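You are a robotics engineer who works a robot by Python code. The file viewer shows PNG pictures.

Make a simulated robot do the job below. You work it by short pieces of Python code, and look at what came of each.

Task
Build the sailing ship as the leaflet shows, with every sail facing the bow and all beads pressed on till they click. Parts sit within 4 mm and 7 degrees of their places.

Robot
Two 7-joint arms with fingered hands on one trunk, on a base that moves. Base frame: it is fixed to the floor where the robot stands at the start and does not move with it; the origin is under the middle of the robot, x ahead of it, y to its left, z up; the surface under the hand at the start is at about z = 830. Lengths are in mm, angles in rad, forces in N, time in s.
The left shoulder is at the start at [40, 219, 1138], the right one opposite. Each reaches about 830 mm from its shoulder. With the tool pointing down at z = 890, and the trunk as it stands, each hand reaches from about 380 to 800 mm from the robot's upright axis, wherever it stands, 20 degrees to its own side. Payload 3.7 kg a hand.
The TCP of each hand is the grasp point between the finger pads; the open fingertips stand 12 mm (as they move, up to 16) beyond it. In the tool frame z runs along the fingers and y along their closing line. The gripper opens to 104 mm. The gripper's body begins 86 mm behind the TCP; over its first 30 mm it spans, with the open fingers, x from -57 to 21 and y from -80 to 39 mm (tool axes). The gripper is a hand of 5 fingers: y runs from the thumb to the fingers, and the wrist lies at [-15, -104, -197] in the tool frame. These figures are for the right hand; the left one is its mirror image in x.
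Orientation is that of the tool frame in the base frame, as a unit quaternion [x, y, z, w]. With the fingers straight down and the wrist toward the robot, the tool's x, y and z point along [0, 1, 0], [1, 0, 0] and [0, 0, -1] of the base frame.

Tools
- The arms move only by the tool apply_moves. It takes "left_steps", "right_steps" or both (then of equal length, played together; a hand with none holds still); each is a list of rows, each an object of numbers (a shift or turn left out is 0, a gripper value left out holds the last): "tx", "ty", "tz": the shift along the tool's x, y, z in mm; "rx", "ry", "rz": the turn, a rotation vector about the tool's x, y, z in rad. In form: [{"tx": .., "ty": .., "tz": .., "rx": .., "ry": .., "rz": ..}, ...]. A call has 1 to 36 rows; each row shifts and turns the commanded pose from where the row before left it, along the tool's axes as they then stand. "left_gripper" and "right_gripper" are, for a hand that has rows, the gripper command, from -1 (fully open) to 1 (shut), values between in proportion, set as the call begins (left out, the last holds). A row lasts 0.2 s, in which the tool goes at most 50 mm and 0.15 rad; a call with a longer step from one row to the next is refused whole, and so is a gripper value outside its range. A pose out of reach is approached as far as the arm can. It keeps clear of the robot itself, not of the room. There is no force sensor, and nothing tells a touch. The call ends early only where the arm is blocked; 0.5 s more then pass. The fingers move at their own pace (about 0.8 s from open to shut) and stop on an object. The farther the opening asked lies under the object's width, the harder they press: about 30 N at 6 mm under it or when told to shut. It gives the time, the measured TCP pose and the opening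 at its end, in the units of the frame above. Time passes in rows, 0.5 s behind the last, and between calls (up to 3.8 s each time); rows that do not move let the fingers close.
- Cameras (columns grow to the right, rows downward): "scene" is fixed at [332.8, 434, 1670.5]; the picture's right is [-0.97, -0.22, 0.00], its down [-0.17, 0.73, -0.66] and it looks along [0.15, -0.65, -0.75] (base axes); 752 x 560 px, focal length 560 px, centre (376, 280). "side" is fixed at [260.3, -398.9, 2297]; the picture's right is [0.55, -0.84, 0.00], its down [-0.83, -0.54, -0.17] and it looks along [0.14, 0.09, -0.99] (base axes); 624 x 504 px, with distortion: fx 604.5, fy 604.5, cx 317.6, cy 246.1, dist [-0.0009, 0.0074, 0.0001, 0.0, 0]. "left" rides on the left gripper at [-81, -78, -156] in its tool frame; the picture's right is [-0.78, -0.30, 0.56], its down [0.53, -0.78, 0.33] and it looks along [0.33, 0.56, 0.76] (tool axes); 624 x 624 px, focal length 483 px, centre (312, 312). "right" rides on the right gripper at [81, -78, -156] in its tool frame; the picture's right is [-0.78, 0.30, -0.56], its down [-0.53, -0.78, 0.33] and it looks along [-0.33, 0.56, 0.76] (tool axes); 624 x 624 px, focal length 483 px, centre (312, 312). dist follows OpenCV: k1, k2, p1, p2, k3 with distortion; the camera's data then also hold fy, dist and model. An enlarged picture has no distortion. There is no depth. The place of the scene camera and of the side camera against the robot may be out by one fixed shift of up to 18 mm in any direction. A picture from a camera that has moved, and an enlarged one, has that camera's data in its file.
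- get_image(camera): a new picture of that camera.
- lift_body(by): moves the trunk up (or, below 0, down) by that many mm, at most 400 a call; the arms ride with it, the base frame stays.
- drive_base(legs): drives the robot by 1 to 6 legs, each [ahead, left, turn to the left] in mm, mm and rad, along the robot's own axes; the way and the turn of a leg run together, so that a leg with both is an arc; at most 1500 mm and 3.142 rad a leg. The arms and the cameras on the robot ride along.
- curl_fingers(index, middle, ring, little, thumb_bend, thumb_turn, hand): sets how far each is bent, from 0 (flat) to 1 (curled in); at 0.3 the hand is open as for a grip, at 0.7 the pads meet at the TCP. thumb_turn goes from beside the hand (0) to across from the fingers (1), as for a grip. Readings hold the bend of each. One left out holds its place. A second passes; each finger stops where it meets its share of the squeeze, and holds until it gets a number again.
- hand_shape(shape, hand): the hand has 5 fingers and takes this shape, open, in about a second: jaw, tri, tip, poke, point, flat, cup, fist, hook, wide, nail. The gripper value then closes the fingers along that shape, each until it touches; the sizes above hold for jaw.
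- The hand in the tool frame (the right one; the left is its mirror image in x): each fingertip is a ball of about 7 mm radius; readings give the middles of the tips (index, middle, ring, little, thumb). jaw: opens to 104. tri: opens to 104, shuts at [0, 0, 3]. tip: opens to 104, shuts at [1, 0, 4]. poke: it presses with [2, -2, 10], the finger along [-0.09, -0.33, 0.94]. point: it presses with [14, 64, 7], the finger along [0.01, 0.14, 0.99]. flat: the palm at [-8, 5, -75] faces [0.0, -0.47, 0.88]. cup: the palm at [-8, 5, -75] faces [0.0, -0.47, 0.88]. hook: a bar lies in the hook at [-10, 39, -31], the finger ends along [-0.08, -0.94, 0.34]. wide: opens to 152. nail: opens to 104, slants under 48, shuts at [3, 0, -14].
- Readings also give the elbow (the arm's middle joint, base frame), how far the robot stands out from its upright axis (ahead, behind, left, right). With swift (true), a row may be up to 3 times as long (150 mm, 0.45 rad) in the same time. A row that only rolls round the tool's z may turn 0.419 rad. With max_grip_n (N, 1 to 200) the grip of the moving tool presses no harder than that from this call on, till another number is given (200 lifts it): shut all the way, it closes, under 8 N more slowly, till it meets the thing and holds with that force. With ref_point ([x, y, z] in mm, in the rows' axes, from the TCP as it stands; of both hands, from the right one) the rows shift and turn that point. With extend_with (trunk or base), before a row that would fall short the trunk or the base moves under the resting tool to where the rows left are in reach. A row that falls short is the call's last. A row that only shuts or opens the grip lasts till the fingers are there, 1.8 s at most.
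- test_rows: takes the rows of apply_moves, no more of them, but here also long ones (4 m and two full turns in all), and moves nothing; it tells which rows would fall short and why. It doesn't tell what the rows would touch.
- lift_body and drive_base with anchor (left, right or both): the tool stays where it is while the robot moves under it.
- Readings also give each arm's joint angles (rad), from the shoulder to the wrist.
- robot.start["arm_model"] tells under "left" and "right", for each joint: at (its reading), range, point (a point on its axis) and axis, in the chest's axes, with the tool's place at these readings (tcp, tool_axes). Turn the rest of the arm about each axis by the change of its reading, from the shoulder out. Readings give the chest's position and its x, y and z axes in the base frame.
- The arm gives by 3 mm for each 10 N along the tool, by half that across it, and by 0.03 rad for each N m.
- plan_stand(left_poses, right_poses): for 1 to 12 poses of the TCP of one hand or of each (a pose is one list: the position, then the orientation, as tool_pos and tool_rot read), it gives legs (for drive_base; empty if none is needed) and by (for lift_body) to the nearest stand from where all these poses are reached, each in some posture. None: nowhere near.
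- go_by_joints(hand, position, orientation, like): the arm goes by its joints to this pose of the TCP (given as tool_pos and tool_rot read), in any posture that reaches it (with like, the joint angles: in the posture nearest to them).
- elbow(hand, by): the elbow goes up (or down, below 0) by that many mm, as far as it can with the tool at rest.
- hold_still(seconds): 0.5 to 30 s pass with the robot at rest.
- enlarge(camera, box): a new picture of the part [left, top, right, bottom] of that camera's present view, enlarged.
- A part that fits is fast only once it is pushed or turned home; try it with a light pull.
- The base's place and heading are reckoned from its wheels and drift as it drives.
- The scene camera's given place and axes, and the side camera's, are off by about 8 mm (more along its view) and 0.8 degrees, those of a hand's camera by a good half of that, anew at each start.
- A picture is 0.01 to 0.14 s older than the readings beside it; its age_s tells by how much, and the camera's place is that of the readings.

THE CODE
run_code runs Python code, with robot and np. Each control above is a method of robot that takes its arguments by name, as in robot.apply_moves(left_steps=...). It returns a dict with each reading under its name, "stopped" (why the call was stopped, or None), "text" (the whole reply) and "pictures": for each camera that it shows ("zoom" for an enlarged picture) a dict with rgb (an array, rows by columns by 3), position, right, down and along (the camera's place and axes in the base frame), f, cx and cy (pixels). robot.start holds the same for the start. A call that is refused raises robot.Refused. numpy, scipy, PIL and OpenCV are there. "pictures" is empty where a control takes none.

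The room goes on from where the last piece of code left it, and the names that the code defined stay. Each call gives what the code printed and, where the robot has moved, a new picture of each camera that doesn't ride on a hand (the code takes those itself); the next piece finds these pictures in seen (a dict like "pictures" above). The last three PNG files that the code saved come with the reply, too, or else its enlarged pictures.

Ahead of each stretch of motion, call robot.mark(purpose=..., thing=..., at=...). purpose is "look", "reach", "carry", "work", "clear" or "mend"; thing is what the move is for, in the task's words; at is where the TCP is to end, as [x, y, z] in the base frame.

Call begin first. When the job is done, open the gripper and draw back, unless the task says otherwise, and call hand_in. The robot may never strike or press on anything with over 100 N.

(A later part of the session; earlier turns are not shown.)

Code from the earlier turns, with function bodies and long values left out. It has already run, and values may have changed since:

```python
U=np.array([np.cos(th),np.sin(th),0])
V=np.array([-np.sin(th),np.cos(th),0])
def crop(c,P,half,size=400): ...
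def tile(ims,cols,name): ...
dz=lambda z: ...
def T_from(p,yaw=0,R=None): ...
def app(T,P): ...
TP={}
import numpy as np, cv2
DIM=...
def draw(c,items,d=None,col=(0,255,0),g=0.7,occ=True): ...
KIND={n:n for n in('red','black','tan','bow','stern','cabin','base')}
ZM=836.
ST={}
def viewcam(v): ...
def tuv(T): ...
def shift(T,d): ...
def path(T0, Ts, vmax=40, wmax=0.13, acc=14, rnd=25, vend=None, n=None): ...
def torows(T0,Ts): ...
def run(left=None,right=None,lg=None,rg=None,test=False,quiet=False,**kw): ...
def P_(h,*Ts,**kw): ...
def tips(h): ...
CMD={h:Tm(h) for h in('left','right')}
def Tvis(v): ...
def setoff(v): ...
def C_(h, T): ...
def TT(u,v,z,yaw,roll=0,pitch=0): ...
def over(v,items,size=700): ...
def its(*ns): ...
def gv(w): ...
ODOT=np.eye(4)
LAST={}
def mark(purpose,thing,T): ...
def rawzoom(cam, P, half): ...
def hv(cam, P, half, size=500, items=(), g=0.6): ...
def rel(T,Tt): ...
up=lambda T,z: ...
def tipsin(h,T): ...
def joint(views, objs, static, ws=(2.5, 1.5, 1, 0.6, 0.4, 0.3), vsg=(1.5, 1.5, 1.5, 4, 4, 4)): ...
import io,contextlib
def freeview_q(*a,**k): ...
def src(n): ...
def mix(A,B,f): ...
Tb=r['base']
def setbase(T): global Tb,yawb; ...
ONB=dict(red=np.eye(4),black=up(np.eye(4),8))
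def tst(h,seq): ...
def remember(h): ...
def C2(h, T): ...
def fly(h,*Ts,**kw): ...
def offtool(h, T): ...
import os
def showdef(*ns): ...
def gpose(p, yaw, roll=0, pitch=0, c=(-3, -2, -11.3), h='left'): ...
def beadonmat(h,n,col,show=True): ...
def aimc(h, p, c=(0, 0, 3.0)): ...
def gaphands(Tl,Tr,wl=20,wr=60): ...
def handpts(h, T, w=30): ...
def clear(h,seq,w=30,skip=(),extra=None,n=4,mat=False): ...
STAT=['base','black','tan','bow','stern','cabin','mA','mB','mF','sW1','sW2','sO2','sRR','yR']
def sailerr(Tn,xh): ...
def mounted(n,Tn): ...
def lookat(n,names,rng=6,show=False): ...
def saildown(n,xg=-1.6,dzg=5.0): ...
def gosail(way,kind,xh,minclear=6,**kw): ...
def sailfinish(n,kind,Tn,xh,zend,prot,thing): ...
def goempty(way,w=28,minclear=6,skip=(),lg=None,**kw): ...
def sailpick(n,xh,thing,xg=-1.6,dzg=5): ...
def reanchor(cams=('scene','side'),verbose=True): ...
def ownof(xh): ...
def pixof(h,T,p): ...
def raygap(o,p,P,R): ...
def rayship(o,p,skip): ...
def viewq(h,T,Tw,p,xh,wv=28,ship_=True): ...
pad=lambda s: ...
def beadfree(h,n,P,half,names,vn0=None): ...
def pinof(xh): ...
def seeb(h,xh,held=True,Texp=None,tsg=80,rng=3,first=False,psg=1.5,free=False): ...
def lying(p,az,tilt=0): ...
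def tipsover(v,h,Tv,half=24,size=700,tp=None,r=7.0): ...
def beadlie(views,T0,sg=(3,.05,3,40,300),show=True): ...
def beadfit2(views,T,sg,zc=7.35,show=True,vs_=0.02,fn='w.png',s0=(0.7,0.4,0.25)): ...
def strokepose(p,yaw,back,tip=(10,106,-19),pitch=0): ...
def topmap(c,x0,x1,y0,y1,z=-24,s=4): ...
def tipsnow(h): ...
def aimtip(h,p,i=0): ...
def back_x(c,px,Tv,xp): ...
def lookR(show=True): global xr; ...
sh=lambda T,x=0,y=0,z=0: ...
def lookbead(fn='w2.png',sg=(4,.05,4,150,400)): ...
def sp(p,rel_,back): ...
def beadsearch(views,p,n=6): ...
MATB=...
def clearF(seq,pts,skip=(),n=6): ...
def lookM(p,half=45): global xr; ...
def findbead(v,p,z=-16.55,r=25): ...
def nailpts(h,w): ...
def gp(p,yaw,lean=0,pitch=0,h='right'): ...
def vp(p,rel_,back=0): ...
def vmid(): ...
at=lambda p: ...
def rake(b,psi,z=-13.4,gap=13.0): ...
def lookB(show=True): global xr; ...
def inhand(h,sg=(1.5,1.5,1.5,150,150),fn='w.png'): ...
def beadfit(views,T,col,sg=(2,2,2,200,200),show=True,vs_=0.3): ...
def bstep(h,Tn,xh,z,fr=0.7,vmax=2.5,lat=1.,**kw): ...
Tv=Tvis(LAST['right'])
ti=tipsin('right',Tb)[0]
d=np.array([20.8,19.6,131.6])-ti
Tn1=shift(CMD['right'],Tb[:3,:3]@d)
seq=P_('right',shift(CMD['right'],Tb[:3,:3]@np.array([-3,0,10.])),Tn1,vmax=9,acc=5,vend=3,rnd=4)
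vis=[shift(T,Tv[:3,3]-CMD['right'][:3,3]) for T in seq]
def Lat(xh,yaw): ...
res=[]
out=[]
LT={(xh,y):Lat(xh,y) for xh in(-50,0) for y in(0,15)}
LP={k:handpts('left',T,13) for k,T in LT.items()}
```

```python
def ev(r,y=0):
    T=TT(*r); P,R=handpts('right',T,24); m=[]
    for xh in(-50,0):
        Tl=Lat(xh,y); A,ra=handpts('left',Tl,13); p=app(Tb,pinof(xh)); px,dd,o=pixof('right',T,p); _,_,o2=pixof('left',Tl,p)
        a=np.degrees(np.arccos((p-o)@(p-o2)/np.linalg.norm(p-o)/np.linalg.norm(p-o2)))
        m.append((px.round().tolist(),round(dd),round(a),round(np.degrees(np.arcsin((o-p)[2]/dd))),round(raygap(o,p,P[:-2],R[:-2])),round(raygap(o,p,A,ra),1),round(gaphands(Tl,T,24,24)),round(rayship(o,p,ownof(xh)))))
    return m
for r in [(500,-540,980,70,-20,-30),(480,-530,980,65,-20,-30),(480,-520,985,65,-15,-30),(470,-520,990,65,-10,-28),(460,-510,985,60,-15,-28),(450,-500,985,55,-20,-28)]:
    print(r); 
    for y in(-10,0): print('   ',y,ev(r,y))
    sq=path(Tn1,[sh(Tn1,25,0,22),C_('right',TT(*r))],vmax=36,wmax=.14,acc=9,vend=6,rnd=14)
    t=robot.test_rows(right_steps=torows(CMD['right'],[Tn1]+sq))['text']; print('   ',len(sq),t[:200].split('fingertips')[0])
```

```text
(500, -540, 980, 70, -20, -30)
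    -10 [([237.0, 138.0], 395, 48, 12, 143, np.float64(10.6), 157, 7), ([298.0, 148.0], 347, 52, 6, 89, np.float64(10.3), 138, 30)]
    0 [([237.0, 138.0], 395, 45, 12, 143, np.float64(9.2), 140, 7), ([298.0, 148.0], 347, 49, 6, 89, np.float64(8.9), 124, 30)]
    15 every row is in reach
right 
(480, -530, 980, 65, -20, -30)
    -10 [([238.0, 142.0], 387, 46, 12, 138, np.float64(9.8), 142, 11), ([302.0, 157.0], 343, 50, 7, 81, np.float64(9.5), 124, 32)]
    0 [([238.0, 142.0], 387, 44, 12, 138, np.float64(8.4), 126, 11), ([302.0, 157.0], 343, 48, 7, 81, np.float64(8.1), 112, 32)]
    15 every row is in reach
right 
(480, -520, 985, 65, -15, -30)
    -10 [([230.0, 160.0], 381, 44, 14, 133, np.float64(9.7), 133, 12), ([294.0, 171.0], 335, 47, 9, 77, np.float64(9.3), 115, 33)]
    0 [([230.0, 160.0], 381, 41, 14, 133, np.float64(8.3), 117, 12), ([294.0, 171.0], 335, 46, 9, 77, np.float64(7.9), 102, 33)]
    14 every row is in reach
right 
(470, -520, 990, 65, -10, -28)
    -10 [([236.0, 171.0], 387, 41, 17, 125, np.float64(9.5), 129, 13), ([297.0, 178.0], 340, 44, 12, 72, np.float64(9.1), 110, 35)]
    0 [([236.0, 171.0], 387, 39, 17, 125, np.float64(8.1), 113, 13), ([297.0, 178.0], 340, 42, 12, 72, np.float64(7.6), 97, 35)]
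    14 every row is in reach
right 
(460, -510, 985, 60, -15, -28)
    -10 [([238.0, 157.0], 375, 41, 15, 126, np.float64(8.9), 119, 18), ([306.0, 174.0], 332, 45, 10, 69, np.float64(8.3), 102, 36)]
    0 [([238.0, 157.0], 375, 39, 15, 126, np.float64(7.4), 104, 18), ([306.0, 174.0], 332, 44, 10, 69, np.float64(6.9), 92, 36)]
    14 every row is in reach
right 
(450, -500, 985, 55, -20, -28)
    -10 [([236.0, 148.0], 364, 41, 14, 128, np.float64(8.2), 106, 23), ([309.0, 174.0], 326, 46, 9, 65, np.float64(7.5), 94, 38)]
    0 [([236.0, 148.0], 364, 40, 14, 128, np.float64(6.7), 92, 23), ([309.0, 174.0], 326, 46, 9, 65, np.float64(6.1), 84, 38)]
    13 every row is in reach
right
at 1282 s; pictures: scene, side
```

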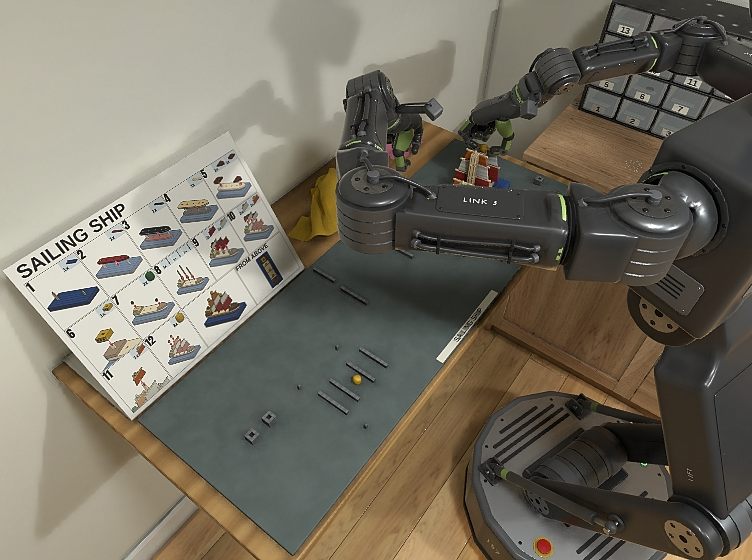

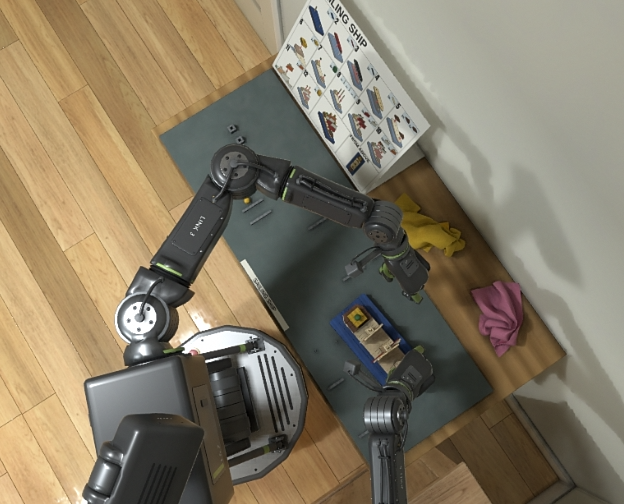

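```python
r=(480,-520,985,65,-15,-30)
sq=path(Tn1,[sh(Tn1,25,0,22),C_('right',TT(*r))],vmax=36,wmax=.14,acc=9,vend=6,rnd=14)
print(robot.test_rows(right_steps=torows(CMD['right'],[Tn1]+sq))['text'][:1500])
print({k:ST[k] for k in ST if 'elbow' in k})
def uvz_(p): return np.array([p@U,p@V,p[2]]).round()
for nm,T in(('now',CMD['right']),('new',TT(*r)),('old',TT(505,-636,1012,78.6,0,-18))): print(nm,uvz_(app(T,[-15,-104,-197.])),uvz_(app(T,[81,-78,-156.])))
sc=seen['scene']
def rayz(c,px,z):
    d=np.array(c['along'])+np.array(c['right'])*(px[0]-c['cx'])/c['f']+np.array(c['down'])*(px[1]-c['cy'])/c['f']; o=np.array(c['position']); p=o+d*(z-o[2])/d[2]; return uvz_(app(ODOT,p))
for z in(700,760,830): print(z,[rayz(sc,p,z) for p in[(522,157),(580,103),(662,135),(650,195)]])
for z in(950,1000,1050): print('top',z,[rayz(sc,p,z) for p in[(607,2),(745,30)]])
print([rayz(seen['side'],p,z) for z in(700,830) for p in[(468,456),(440,478)]])
```

```text
every row is in reach
right fingertips at the last pose, as now bent (base frame): [[235.0, -657.0, 1005.0], [210.0, -687.0, 1025.0], [215.0, -702.0, 1035.0], [217.0, -711.0, 1043.0], [211.0, -685.0, 987.0]]
{'left_elbow': [446.9, -88.0, 1201.9], 'right_elbow': [-33.7, -716.2, 1163.4]}
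now [ 428. -430. 1161.] [ 436. -330. 1120.]
new [ 386. -684. 1103.] [ 325. -608. 1057.]
old [ 488. -796. 1167.] [ 401. -740. 1136.]
700 [array([ 585., -793.,  700.]), array([  565., -1166.,   700.]), array([  296., -1143.,   700.]), array([ 232., -843.,  700.])]
760 [array([ 557., -712.,  760.]), array([  539., -1061.,   760.]), array([  286., -1039.,   760.]), array([ 226., -758.,  760.])]
830 [array([ 524., -616.,  830.]), array([ 507., -939.,  830.]), array([ 274., -918.,  830.]), array([ 219., -659.,  830.])]
top 950 [array([  616., -1325.,   950.]), array([  229., -1374.,   950.])]
top 1000 [array([  583., -1196.,  1000.]), array([  222., -1242.,  1000.])]
top 1050 [array([  549., -1068.,  1050.]), array([  216., -1109.,  1050.])]
[array([ 571., -690.,  700.]), array([ 481., -694.,  700.]), array([ 557., -655.,  830.]), array([ 474., -659.,  830.])]
at 1282 s; pictures: scene, side
```

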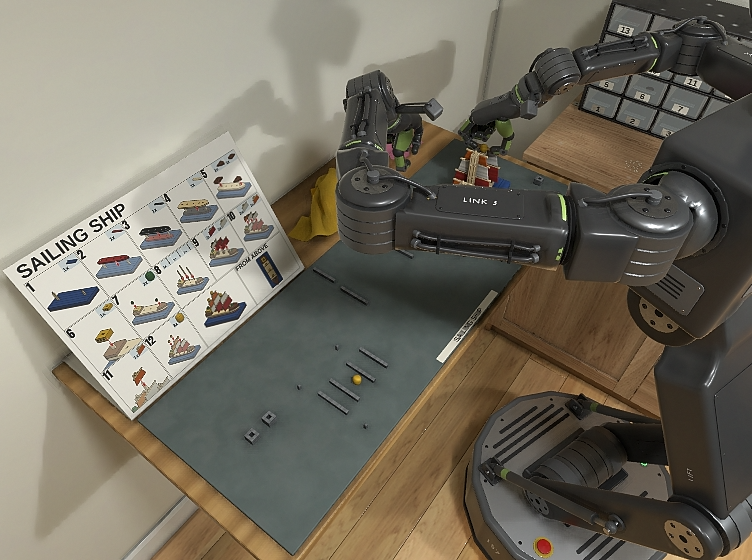

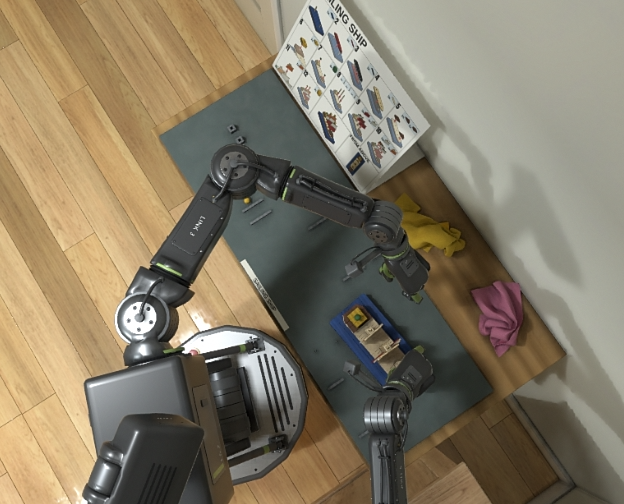

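```python
d=np.array([19.3,19.6,131.6])-ti; Tn1=shift(CMD['right'],Tb[:3,:3]@d)
mark('mend','orange sail',Tn1)
run(right=P_('right',shift(CMD['right'],Tb[:3,:3]@np.array([-3,0,10.])),Tn1,vmax=9,acc=5,vend=2.5,rnd=4))
def seeship(h,P=None,first=False,wide=('sOL',),show='sOL',free=False):
    ho='left' if h=='right' else 'right'; st=STAT; P=app(Tb,[10,0,75.]) if P is None else P
    vs=[freeview_q(h,P,190,4,st,rng=3),freeview_q(ho,app(Tb,[0,0,70.]),160,6,st,rng=7 if first else 2,vn0=None if first else LAST[ho]['vn'])]
    objs=dict(base=['base',Tb,(1,1,.05,.3,.3,8),None])
    for n in st:
        if n in ONB:
            zs=1.5 if free else .1
            objs[n]=[KIND[n],ONB[n],(.1,.1,zs,6,6,10) if KIND[n][:4]=='mast' else (.5,.5,zs,8,8,80 if n in wide else 40) if KIND[n][:4]=='sail' else (.1,.1,.05,1,1,2),'base']
    with contextlib.redirect_stdout(io.StringIO()): q=joint(vs,objs,[n for n in st if n!='base' and n not in ONB],ws=(3,2,1.2,.8,.5,.3))
    mv=rel(q['base'],Tb)[[0,1,5]]
    for n in st:
        if n in ONB and KIND[n][:4] in('mast','sail'): ONB[n]=np.linalg.inv(q['base'])@q[n]
    setbase(q['base'])
    for v_ in vs: LAST[v_['cam']]=v_; setoff(v_)
    print('base moved',mv,{n:round(float(np.degrees(np.arctan2(ONB[n][1,0],ONB[n][0,0]))),1) for n in ONB if KIND[n][:4] in('mast','sail')},'tips',tipsin(h,Tb)[[0,4]].round(1).tolist())
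    if show: tile([draw(dict(crop(viewcam(v_),app(TP[show],[4,0,14.]),48,700),mask=None),its(show),g=.6) for v_ in vs],2,'w.png')
    return vs
vs=seeship('right'); print(app(ONB['sOL'],[[9.5,19.3,21.6],[9.5,-20.8,21.6]]))
```

```text
right t 1284.2 rows 7 cmd [ 523.36 -365.21  976.58   10.43] dev [ 0.71 -0.45  1.62 -3.23  1.45  2.67] w 25.2
base moved [ 0.41  0.08 -0.34] {'mA': 88.5, 'mB': 90.0, 'mF': 89.1, 'sRL': 2.5, 'sW2': -0.2, 'sRR': 0.0, 'sW1': 2.7, 'sO2': -0.5, 'sWL': -0.0, 'sOL': -5.5} tips [[18.7, 19.1, 131.3], [22.3, -20.4, 132.4]]
[[ 11.42  17.95 131.69]
 [  7.55 -21.96 131.61]]
at 1284 s; pictures: scene, side, w.png
```

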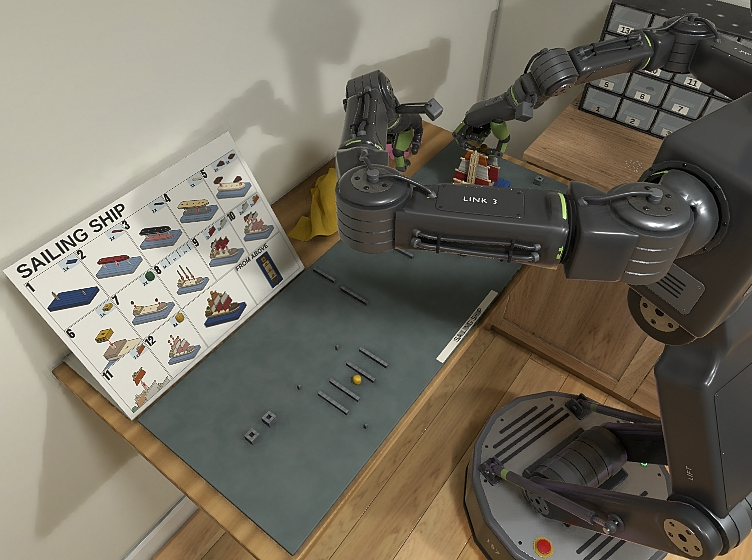

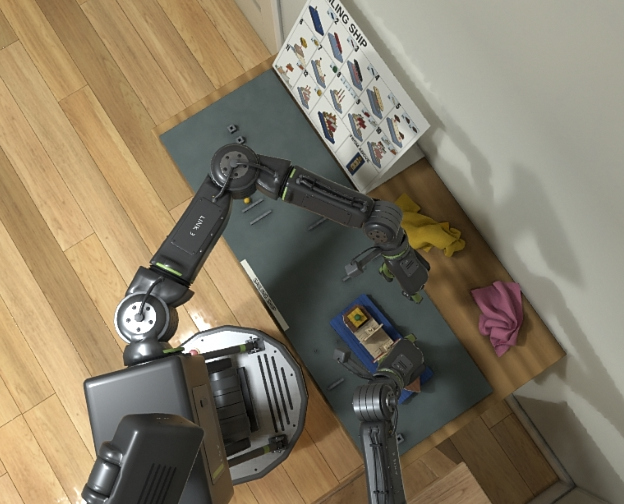

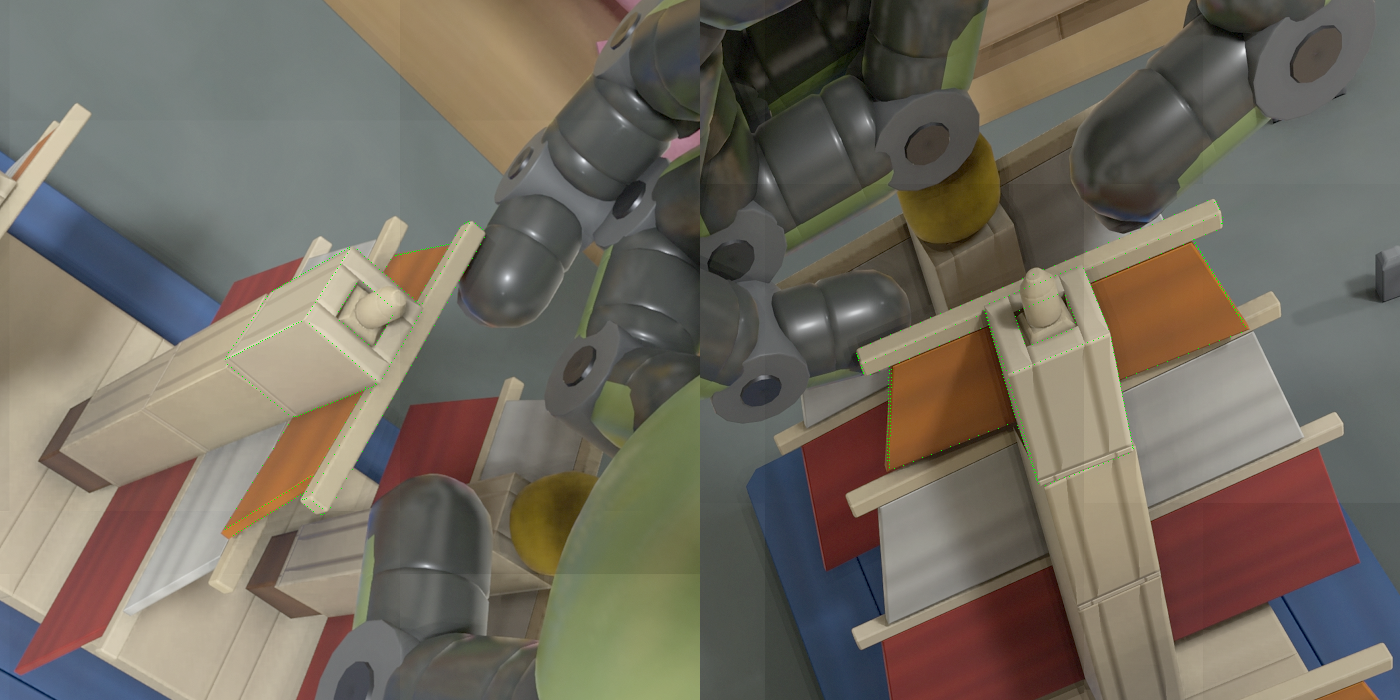

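```python
run(right=[sh(CMD['right'],-1.1,0,0),sh(CMD['right'],-2.1,0,0)])
vs=seeship('right'); print(app(ONB['sOL'],[[9.5,19.3,21.6],[9.5,-20.8,21.6]]))
```

```text
right t 1284.9 rows 2 cmd [ 523.12 -363.12  976.58   10.43] dev [-1.69 -0.73  2.32 -5.94  0.62  4.24] w 25.2
base moved [-0.11  0.22  0.93] {'mA': 88.4, 'mB': 90.1, 'mF': 89.0, 'sRL': 2.5, 'sW2': -0.2, 'sRR': 0.0, 'sW1': 2.7, 'sO2': -0.5, 'sWL': 0.1, 'sOL': -5.1} tips [[18.0, 18.9, 131.2], [21.6, -20.6, 132.3]]
[[ 11.21  17.97 131.7 ]
 [  7.65 -21.97 131.61]]
at 1285 s; pictures: scene, side, w.png
```

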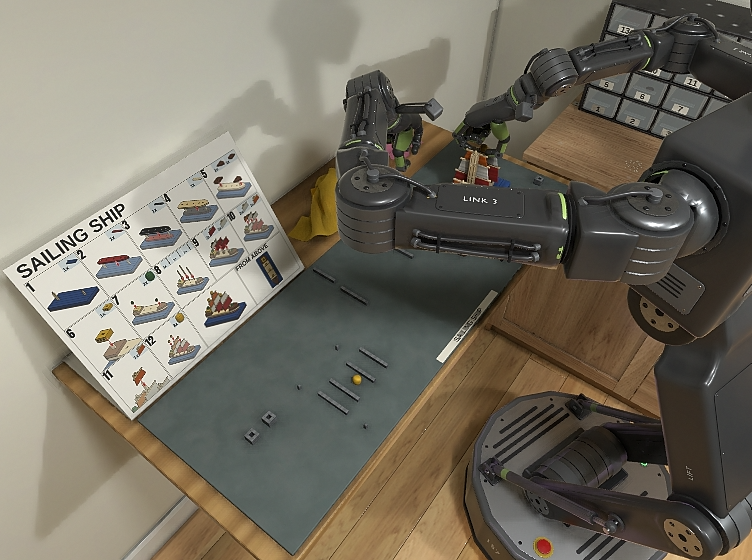

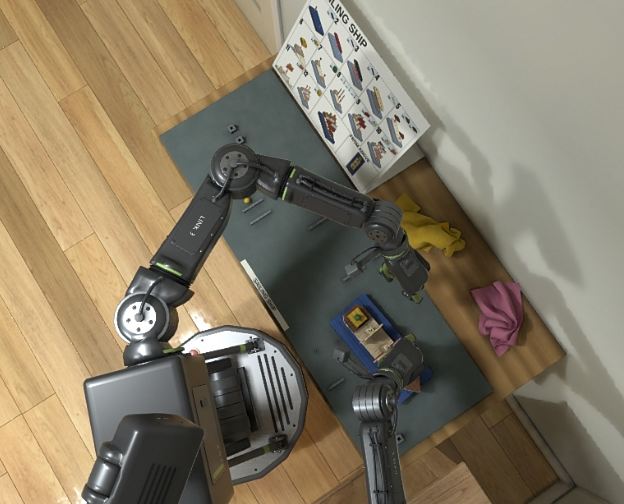

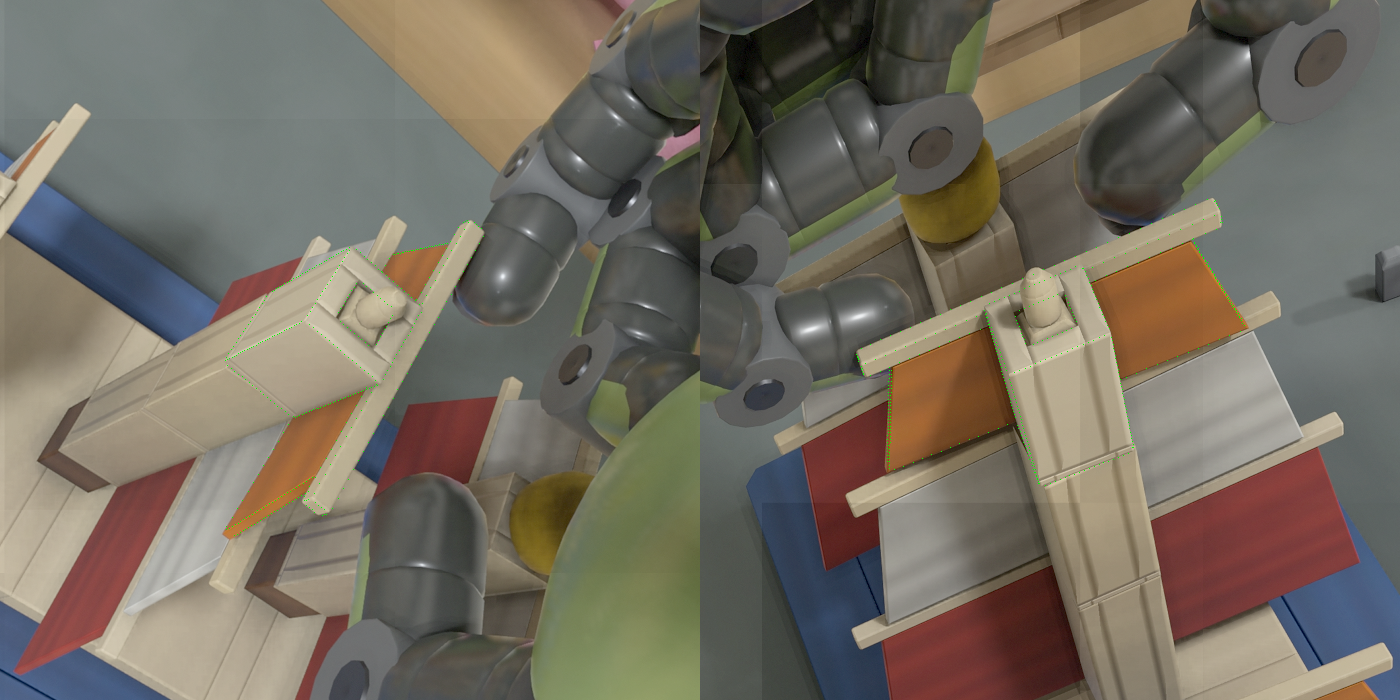

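```python
run(right=[sh(CMD['right'],-0.9,0,0),sh(CMD['right'],-1.8,0,0)])
vs=seeship('right'); print(app(ONB['sOL'],[[9.5,19.3,21.6],[9.5,-20.8,21.6]]),ONB['sOL'][:3,2])
```

```text
right t 1285.7 rows 2 cmd [ 522.92 -361.34  976.58   10.43] dev [-1.29 -0.7   3.42 -5.94  0.62  4.24] w 25.2
base moved [-0.38 -0.3  -0.93] {'mA': 88.1, 'mB': 90.1, 'mF': 89.4, 'sRL': 2.5, 'sW2': -0.2, 'sRR': 0.1, 'sW1': 2.8, 'sO2': -0.5, 'sWL': 0.4, 'sOL': -1.7} tips [[16.3, 18.8, 132.0], [20.0, -20.6, 133.1]]
[[  9.92  18.47 131.7 ]
 [  8.76 -21.61 131.58]] [-0. -0.  1.]
at 1286 s; pictures: scene, side, w.png
```

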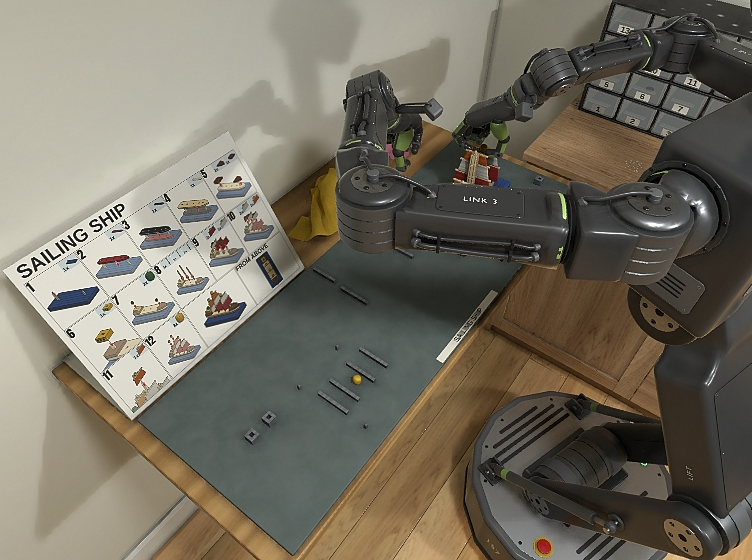

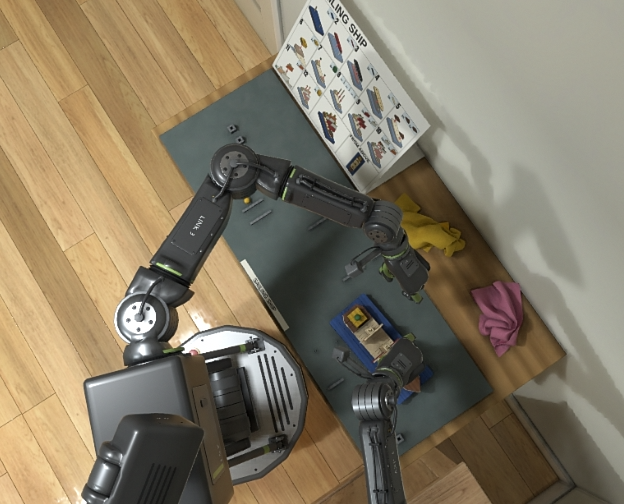

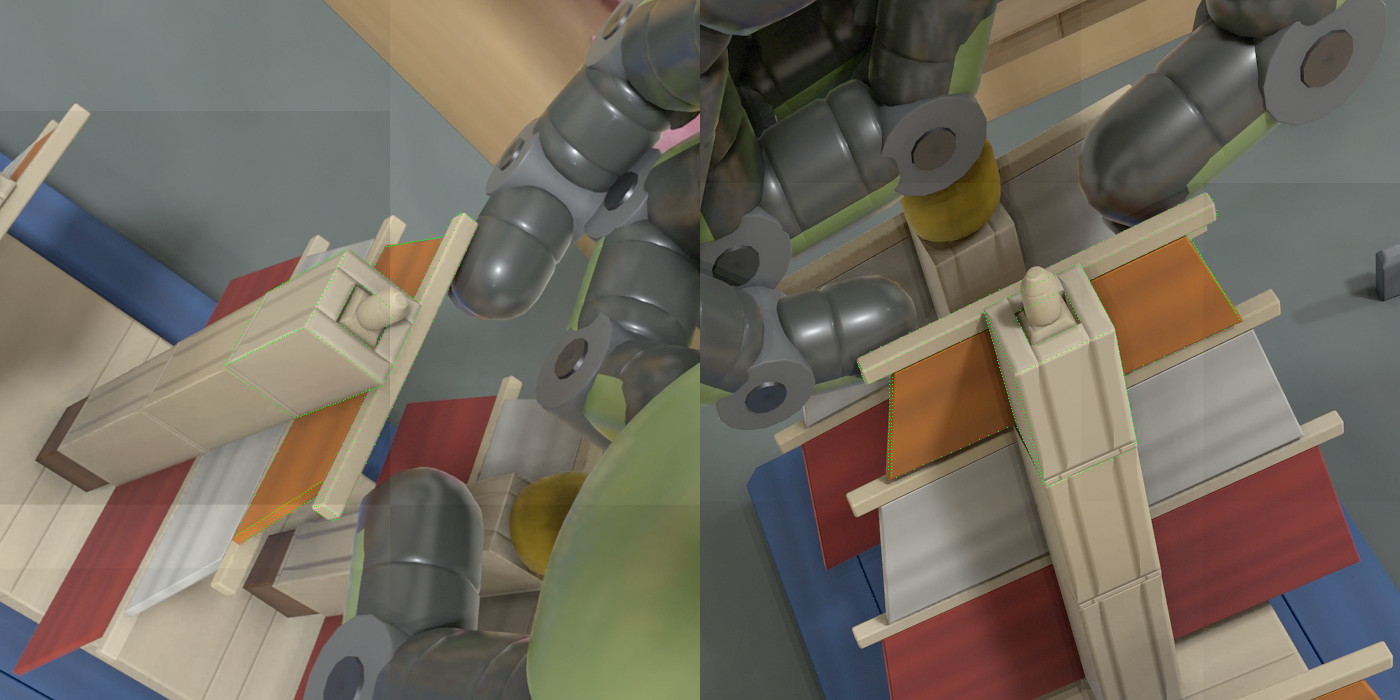

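```python
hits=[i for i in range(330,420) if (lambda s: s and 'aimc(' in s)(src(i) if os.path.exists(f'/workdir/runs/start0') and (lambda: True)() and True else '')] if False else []
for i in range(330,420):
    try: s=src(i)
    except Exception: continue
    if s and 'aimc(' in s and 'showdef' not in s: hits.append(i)
print(hits)
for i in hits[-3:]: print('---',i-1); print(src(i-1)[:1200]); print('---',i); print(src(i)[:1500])
showdef('topmap','C2','offtool'); print(MATB)
```

```text
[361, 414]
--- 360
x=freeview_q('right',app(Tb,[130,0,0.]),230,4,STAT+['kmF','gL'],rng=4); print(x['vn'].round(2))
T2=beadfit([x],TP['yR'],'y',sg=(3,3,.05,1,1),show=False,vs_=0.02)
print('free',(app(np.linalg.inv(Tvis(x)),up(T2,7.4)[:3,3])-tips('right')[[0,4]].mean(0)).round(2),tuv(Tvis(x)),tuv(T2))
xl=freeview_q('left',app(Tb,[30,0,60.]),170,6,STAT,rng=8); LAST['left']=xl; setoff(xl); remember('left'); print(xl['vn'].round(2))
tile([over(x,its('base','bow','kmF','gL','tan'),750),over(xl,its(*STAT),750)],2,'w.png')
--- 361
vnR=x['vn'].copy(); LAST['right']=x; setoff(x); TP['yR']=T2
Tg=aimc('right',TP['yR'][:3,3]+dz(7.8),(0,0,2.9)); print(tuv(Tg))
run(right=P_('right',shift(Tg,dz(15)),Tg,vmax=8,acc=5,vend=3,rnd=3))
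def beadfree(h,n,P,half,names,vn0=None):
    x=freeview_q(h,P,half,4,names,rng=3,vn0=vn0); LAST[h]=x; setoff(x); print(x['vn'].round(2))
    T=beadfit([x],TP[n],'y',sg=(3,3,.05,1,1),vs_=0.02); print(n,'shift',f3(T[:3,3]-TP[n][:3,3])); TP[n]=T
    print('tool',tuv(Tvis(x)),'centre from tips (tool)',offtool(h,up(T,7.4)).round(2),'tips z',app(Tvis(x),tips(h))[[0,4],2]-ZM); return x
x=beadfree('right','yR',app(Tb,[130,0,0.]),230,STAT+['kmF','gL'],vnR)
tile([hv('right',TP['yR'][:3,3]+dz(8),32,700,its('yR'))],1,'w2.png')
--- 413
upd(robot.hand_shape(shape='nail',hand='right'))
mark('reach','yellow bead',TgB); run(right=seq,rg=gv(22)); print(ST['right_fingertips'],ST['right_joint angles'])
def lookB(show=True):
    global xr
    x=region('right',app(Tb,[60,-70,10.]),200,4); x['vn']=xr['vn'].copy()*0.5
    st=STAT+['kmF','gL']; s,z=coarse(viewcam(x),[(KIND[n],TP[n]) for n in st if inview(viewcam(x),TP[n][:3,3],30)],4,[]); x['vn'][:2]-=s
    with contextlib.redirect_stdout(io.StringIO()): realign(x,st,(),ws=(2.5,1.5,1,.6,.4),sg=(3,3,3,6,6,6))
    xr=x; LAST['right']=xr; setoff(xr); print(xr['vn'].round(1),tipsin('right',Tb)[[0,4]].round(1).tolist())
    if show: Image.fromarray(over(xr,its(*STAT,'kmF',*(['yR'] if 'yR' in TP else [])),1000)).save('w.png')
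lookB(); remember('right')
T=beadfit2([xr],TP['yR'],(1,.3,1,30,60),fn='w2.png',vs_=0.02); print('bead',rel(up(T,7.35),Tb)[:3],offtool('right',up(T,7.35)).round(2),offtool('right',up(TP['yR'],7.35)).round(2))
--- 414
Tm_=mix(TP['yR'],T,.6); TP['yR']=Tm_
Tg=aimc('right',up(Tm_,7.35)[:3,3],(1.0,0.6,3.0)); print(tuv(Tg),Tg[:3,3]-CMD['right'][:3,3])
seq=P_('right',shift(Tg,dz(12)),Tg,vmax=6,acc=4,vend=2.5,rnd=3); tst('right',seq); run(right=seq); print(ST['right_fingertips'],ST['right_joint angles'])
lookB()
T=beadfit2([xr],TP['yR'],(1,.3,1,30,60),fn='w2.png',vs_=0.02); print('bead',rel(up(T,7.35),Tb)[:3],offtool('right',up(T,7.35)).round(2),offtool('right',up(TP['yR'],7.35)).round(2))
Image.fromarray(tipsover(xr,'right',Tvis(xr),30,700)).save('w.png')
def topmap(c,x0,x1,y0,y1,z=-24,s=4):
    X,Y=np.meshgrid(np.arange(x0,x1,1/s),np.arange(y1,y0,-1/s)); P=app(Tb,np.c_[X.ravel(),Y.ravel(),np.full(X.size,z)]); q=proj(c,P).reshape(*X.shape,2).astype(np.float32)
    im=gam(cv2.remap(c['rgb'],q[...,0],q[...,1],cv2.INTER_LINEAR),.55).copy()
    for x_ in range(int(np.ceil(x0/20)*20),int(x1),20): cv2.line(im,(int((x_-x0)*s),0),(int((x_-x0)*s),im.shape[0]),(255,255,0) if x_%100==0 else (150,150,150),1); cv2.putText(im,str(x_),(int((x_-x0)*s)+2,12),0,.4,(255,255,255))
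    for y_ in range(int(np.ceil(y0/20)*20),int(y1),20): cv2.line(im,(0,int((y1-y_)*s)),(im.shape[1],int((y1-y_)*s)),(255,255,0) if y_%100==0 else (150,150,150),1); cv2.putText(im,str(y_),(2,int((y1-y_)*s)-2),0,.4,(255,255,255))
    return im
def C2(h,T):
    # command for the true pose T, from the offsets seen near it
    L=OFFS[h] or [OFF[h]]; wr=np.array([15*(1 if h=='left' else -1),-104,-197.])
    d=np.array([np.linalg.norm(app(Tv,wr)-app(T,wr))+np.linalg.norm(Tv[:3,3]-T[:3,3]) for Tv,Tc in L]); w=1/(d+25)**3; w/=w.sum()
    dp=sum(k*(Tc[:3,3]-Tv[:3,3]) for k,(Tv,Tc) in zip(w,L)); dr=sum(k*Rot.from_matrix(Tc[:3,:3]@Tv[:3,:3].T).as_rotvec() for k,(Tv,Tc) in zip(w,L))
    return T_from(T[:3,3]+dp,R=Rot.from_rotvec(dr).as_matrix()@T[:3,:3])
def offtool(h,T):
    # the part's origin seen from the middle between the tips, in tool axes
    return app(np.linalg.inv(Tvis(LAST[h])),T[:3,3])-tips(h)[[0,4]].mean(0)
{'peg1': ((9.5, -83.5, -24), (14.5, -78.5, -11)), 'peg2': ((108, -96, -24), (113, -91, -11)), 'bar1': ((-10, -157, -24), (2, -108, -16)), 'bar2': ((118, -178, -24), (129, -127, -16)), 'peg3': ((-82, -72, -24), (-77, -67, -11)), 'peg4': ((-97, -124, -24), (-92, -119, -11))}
at 1286 s; pictures: none, as the robot has not moved
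```

```python
remember('right')
RP=(480,-525,982,66,-17,-30); PARK2=TT(*RP)
TvR=Tvis(LAST['right'])
wayR=[sh(TvR,8,0,3),sh(TvR,28,0,26),mix(sh(TvR,90,-15,40),PARK2,0.35),PARK2]
sqR=path(TvR,wayR,vmax=34,wmax=.13,acc=6,vend=6,rnd=10)
clear('right',sqR[2:],w=26); seqR=P_('right',*[C_('right',T) for T in wayR],vmax=34,wmax=.13,acc=6,vend=6,rnd=10); tst('right',seqR)
pM=TP['yM'][:3,3]; print(tuv(TP['yM']))
for yaw in(-20,-10,0):
    TgM=gpose(pM+dz(7.8),yaw,c=(-2.4,0,-12.2),h='left'); TvL=Tvis(LAST['left'])
    wayL=[mix(TvL,shift(TgM,dz(120)),0.55),shift(TgM,dz(62)),shift(TgM,dz(24))]
    sqL=path(TvL,wayL,vmax=34,wmax=.13,acc=8,vend=5,rnd=18); clear('left',sqL,w=26,skip=('yM',)); seqL=fly('left',*wayL,vmax=34,wmax=.13,acc=8,vend=5,rnd=18); tst('left',seqL+[C2('left',TgM)])
print(min(gaphands(sqL[min(i,len(sqL)-1)],sqR[min(i,len(sqR)-1)],26,26) for i in range(30)))
```

```text
clear [((19.2, 0, 1), 'yR'), ((25.1, 0, 0), 'sOL'), ((27.4, 0, 8), 'mF'), ((31.6, 0, 0), 'mA')]
16 every row is in reach
right 
[ 669.14 -139.11  837.29  113.5 ]
clear [((89.0, 13, 16), 'leaflet'), ((91.6, 0, 0), 'sO2'), ((95.0, 0, 2), 'sOL'), ((95.1, 0, 2), 'sWL')]
15 every row is in reach
left 
clear [((85.7, 15, 16), 'leaflet'), ((88.6, 15, 26), 'mB'), ((88.8, 15, 26), 'sO2'), ((93.0, 15, 26), 'gM')]
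17 every row is in reach
left 
clear [((83.7, 16, 26), 'sO2'), ((84.5, 16, 16), 'leaflet'), ((85.4, 16, 26), 'mB'), ((93.1, 16, 9), 'base')]
18 every row is in reach
left 
68.1
at 1286 s; pictures: scene, side
```

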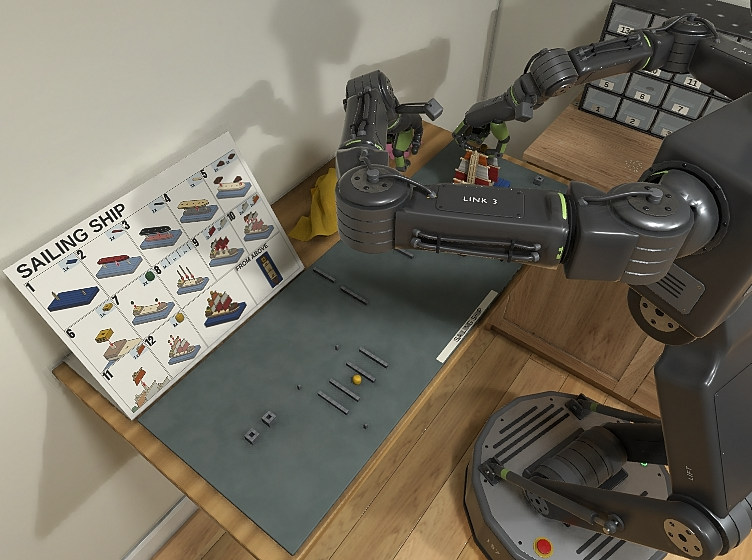

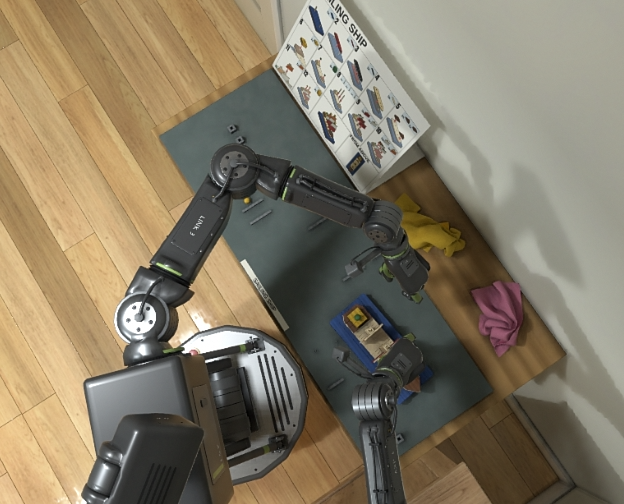

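```python
TgM=gpose(pM+dz(7.8),-10,c=(-2.4,0,-12.2),h='left')
wayL=[mix(TvL,shift(TgM,dz(120)),0.55),shift(TgM,dz(62)),shift(TgM,dz(24))]
seqL=fly('left',*wayL,vmax=34,wmax=.13,acc=8,vend=5,rnd=18)
mark('reach','yellow bead',TgM)
run(left=seqL,right=seqR,lg=gv(22),max_grip_n=20); print(tips('left')[[0,4]],ST['left_joint angles'],ST['right_joint angles'])
x=beadonmat('left','yM','y')
xr=freeview_q('right',app(Tb,[0,0,70.]),160,6,STAT,rng=8); LAST['right']=xr; setoff(xr); remember('right'); print(xr['vn'].round(2))
tile([hv('left',TP['yM'][:3,3]+dz(7),70,700,its('yM')),over(xr,its(*STAT),700)],2,'w2.png')
```

```text
left t 1290.1 rows 16 cmd [ 671.5  -139.77  856.35  -10.47] dev [-5.94  0.18 -0.25  1.23  7.26  7.49] w 22.4
right t 1290.1 rows 16 cmd [ 481.09 -524.96  978.94   75.39] dev [-1.86 -1.4   1.96 -0.44 -0.12  4.79] w 25.2
[[ -1.8  18.7 -14. ]
 [ -3.  -19.7 -14.7]] [1.393, 0.976, -1.833, 1.698, 0.731, -0.878, 1.292] [1.014, 0.963, -1.143, 1.653, 2.311, -0.808, -1.525]
bead d [-0.41 -0.2   0.01 -0.24  0.   -0.21 -0.   -0.  ] cost 259.2 inliers [98] of [225]
yM shift [-0.3 -0.3  0. ]
tool [ 666.49 -139.51  856.38   -9.97] centre from tips (tool) [ 2.88  2.82 26.03]
[-0.71  2.05  0.3   1.02  0.37 -2.63]
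at 1290 s; pictures: scene, side, w.png, w2.png
```

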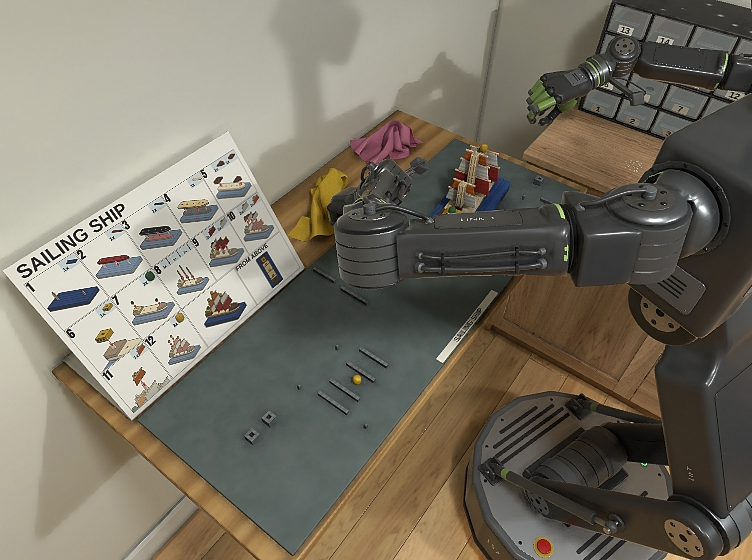

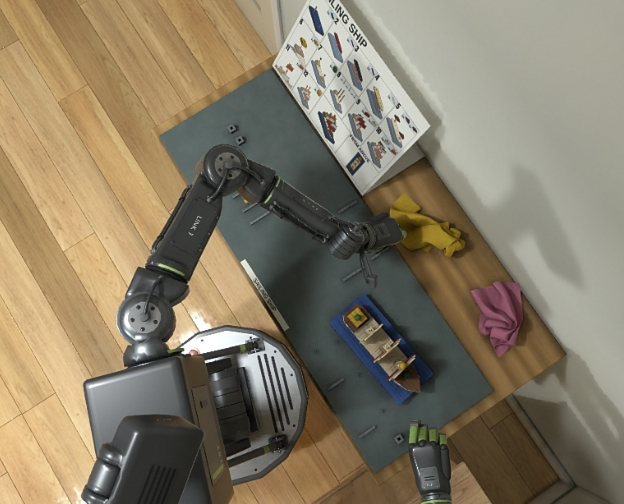

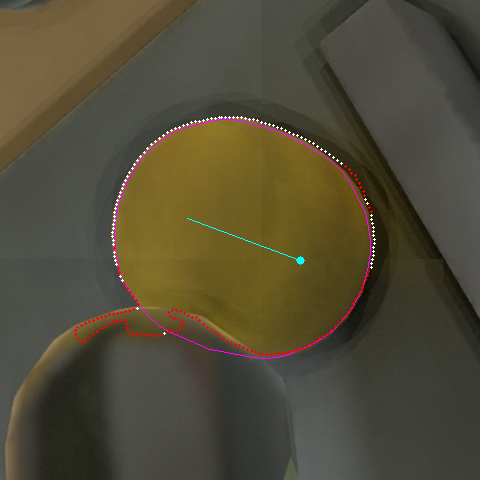

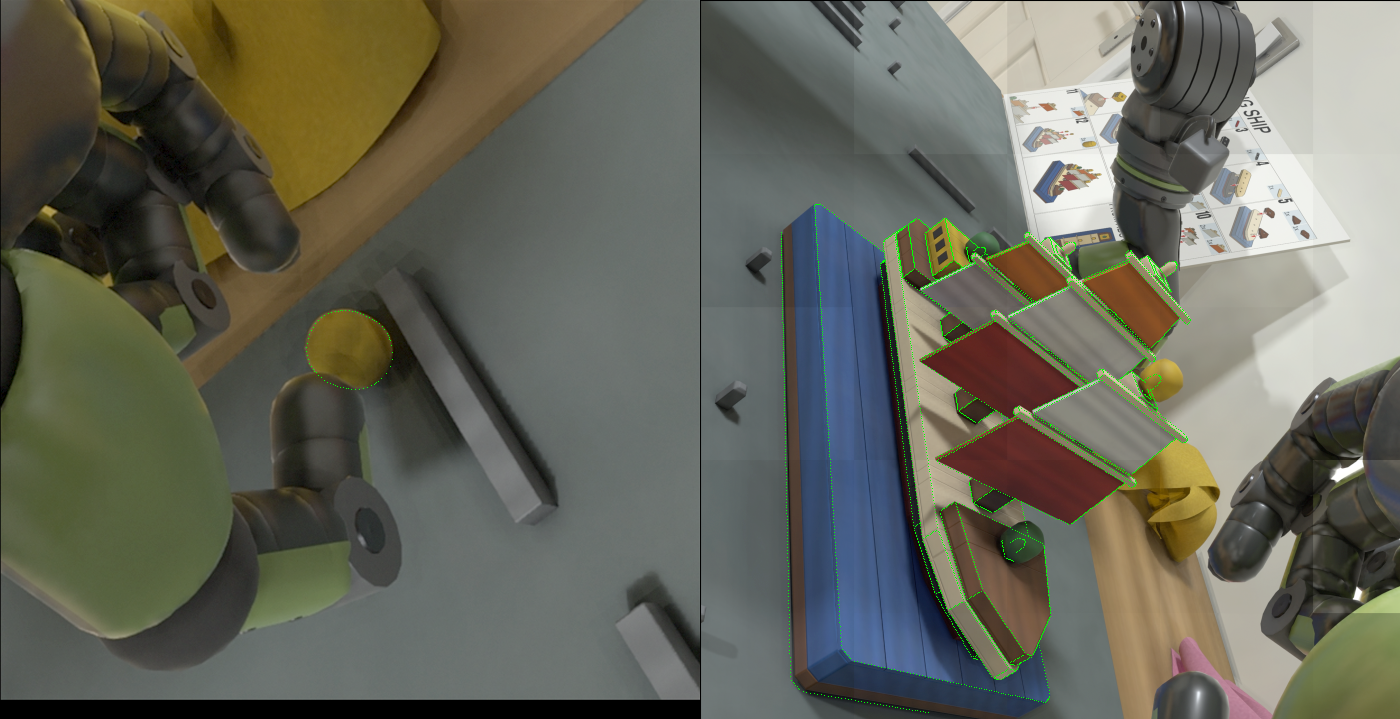

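```python
showdef('beadfit2','crop')
z=rawzoom('left',TP['yM'][:3,3]+dz(7),70); c=crop(viewcam(z),TP['yM'][:3,3]+dz(7),70,700)
def rayc(c,px,zz):
    d=np.array(c['along'])+np.array(c['right'])*(px[0]-c['cx'])/c['f']+np.array(c['down'])*(px[1]-c['cy'])/c['f']; o=np.array(c['position']); p=o+d*(zz-o[2])/d[2]; return np.array([p@U,p@V,p[2]]).round(1)
for zz in(0,6,8): print(zz,[rayc(c,p,ZM+zz).tolist() for p in[(378,277),(398,264),(517,521),(545,503),(557,510),(528,527)]])
print(offtool('left',up(TP['yM'],7.35)))
```

```text
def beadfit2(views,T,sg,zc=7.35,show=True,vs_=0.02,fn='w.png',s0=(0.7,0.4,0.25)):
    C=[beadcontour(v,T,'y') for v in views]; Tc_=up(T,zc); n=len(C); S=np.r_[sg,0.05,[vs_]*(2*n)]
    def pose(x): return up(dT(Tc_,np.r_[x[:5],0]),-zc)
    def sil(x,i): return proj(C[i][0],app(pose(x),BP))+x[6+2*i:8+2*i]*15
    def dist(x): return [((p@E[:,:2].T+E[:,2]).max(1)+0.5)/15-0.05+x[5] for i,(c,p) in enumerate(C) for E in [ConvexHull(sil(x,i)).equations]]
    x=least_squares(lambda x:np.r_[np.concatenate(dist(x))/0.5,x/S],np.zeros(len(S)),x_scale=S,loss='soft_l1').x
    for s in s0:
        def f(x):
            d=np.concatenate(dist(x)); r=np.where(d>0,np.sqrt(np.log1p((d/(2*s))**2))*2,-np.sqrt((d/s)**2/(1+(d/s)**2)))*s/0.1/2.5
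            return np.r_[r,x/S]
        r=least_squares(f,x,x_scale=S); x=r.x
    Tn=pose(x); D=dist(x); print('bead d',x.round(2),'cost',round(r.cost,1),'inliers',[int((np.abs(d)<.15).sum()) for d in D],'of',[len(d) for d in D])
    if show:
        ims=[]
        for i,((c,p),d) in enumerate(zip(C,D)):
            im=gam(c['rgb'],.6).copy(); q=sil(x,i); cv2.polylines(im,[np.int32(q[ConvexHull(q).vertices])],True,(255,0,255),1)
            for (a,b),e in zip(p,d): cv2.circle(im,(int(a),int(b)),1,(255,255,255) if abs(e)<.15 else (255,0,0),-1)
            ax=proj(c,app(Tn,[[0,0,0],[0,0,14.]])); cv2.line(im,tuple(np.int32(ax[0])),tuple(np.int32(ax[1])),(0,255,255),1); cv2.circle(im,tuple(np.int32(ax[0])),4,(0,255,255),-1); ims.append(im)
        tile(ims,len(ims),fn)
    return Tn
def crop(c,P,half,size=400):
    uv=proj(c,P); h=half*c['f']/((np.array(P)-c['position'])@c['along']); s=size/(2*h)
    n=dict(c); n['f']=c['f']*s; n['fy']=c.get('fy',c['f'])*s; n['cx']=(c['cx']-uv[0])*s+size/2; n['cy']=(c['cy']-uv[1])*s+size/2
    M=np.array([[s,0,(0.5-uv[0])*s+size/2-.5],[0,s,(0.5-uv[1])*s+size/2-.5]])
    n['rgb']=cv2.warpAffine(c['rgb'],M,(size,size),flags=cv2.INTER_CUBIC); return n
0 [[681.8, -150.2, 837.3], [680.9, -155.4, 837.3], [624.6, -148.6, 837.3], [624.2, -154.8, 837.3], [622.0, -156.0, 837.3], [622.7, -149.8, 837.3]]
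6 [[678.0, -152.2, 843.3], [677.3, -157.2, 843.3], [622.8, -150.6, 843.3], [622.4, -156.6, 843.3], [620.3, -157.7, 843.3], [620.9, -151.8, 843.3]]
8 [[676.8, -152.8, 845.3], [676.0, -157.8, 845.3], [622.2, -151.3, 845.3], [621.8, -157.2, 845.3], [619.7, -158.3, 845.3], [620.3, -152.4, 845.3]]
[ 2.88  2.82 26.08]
at 1290 s; pictures: 10177_zoom.png
```

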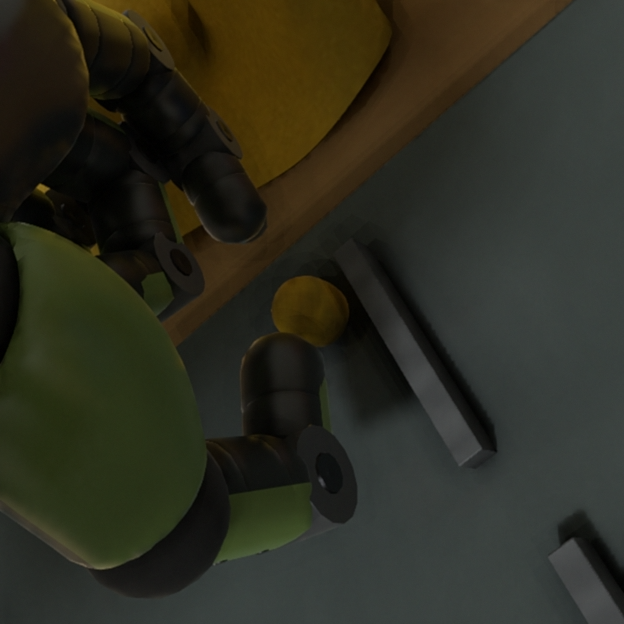

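```python
Tg=aimc('left',TP['yM'][:3,3]+dz(7.8),(0,0,2.9)); print(tuv(Tg))
run(left=P_('left',shift(Tg,dz(14)),Tg,vmax=8,acc=5,vend=3,rnd=3))
x=beadonmat('left','yM','y'); print(app(Tvis(x),tips('left'))[[0,4],2]-ZM)
tile([hv('left',TP['yM'][:3,3]+dz(8),32,700,its('yM'))],1,'w2.png')
```

```text
[ 674.75 -137.46  833.61  -10.47]
left t 1291.4 rows 5 cmd [ 674.75 -137.46  833.61  -10.47] dev [-6.33  1.08  1.09  1.23  7.26  7.49] w 22.4
bead d [-2.33  0.39  0.05 -0.14  0.22 -0.96 -0.   -0.  ] cost 492.2 inliers [24] of [283]
yM shift [-2.3 -0.6  0.1]
tool [ 669.38 -135.84  833.85  -10.06] centre from tips (tool) [-2.23 -1.55  3.46]
[10.58 11.25]
at 1291 s; pictures: scene, side, w.png, w2.png
```

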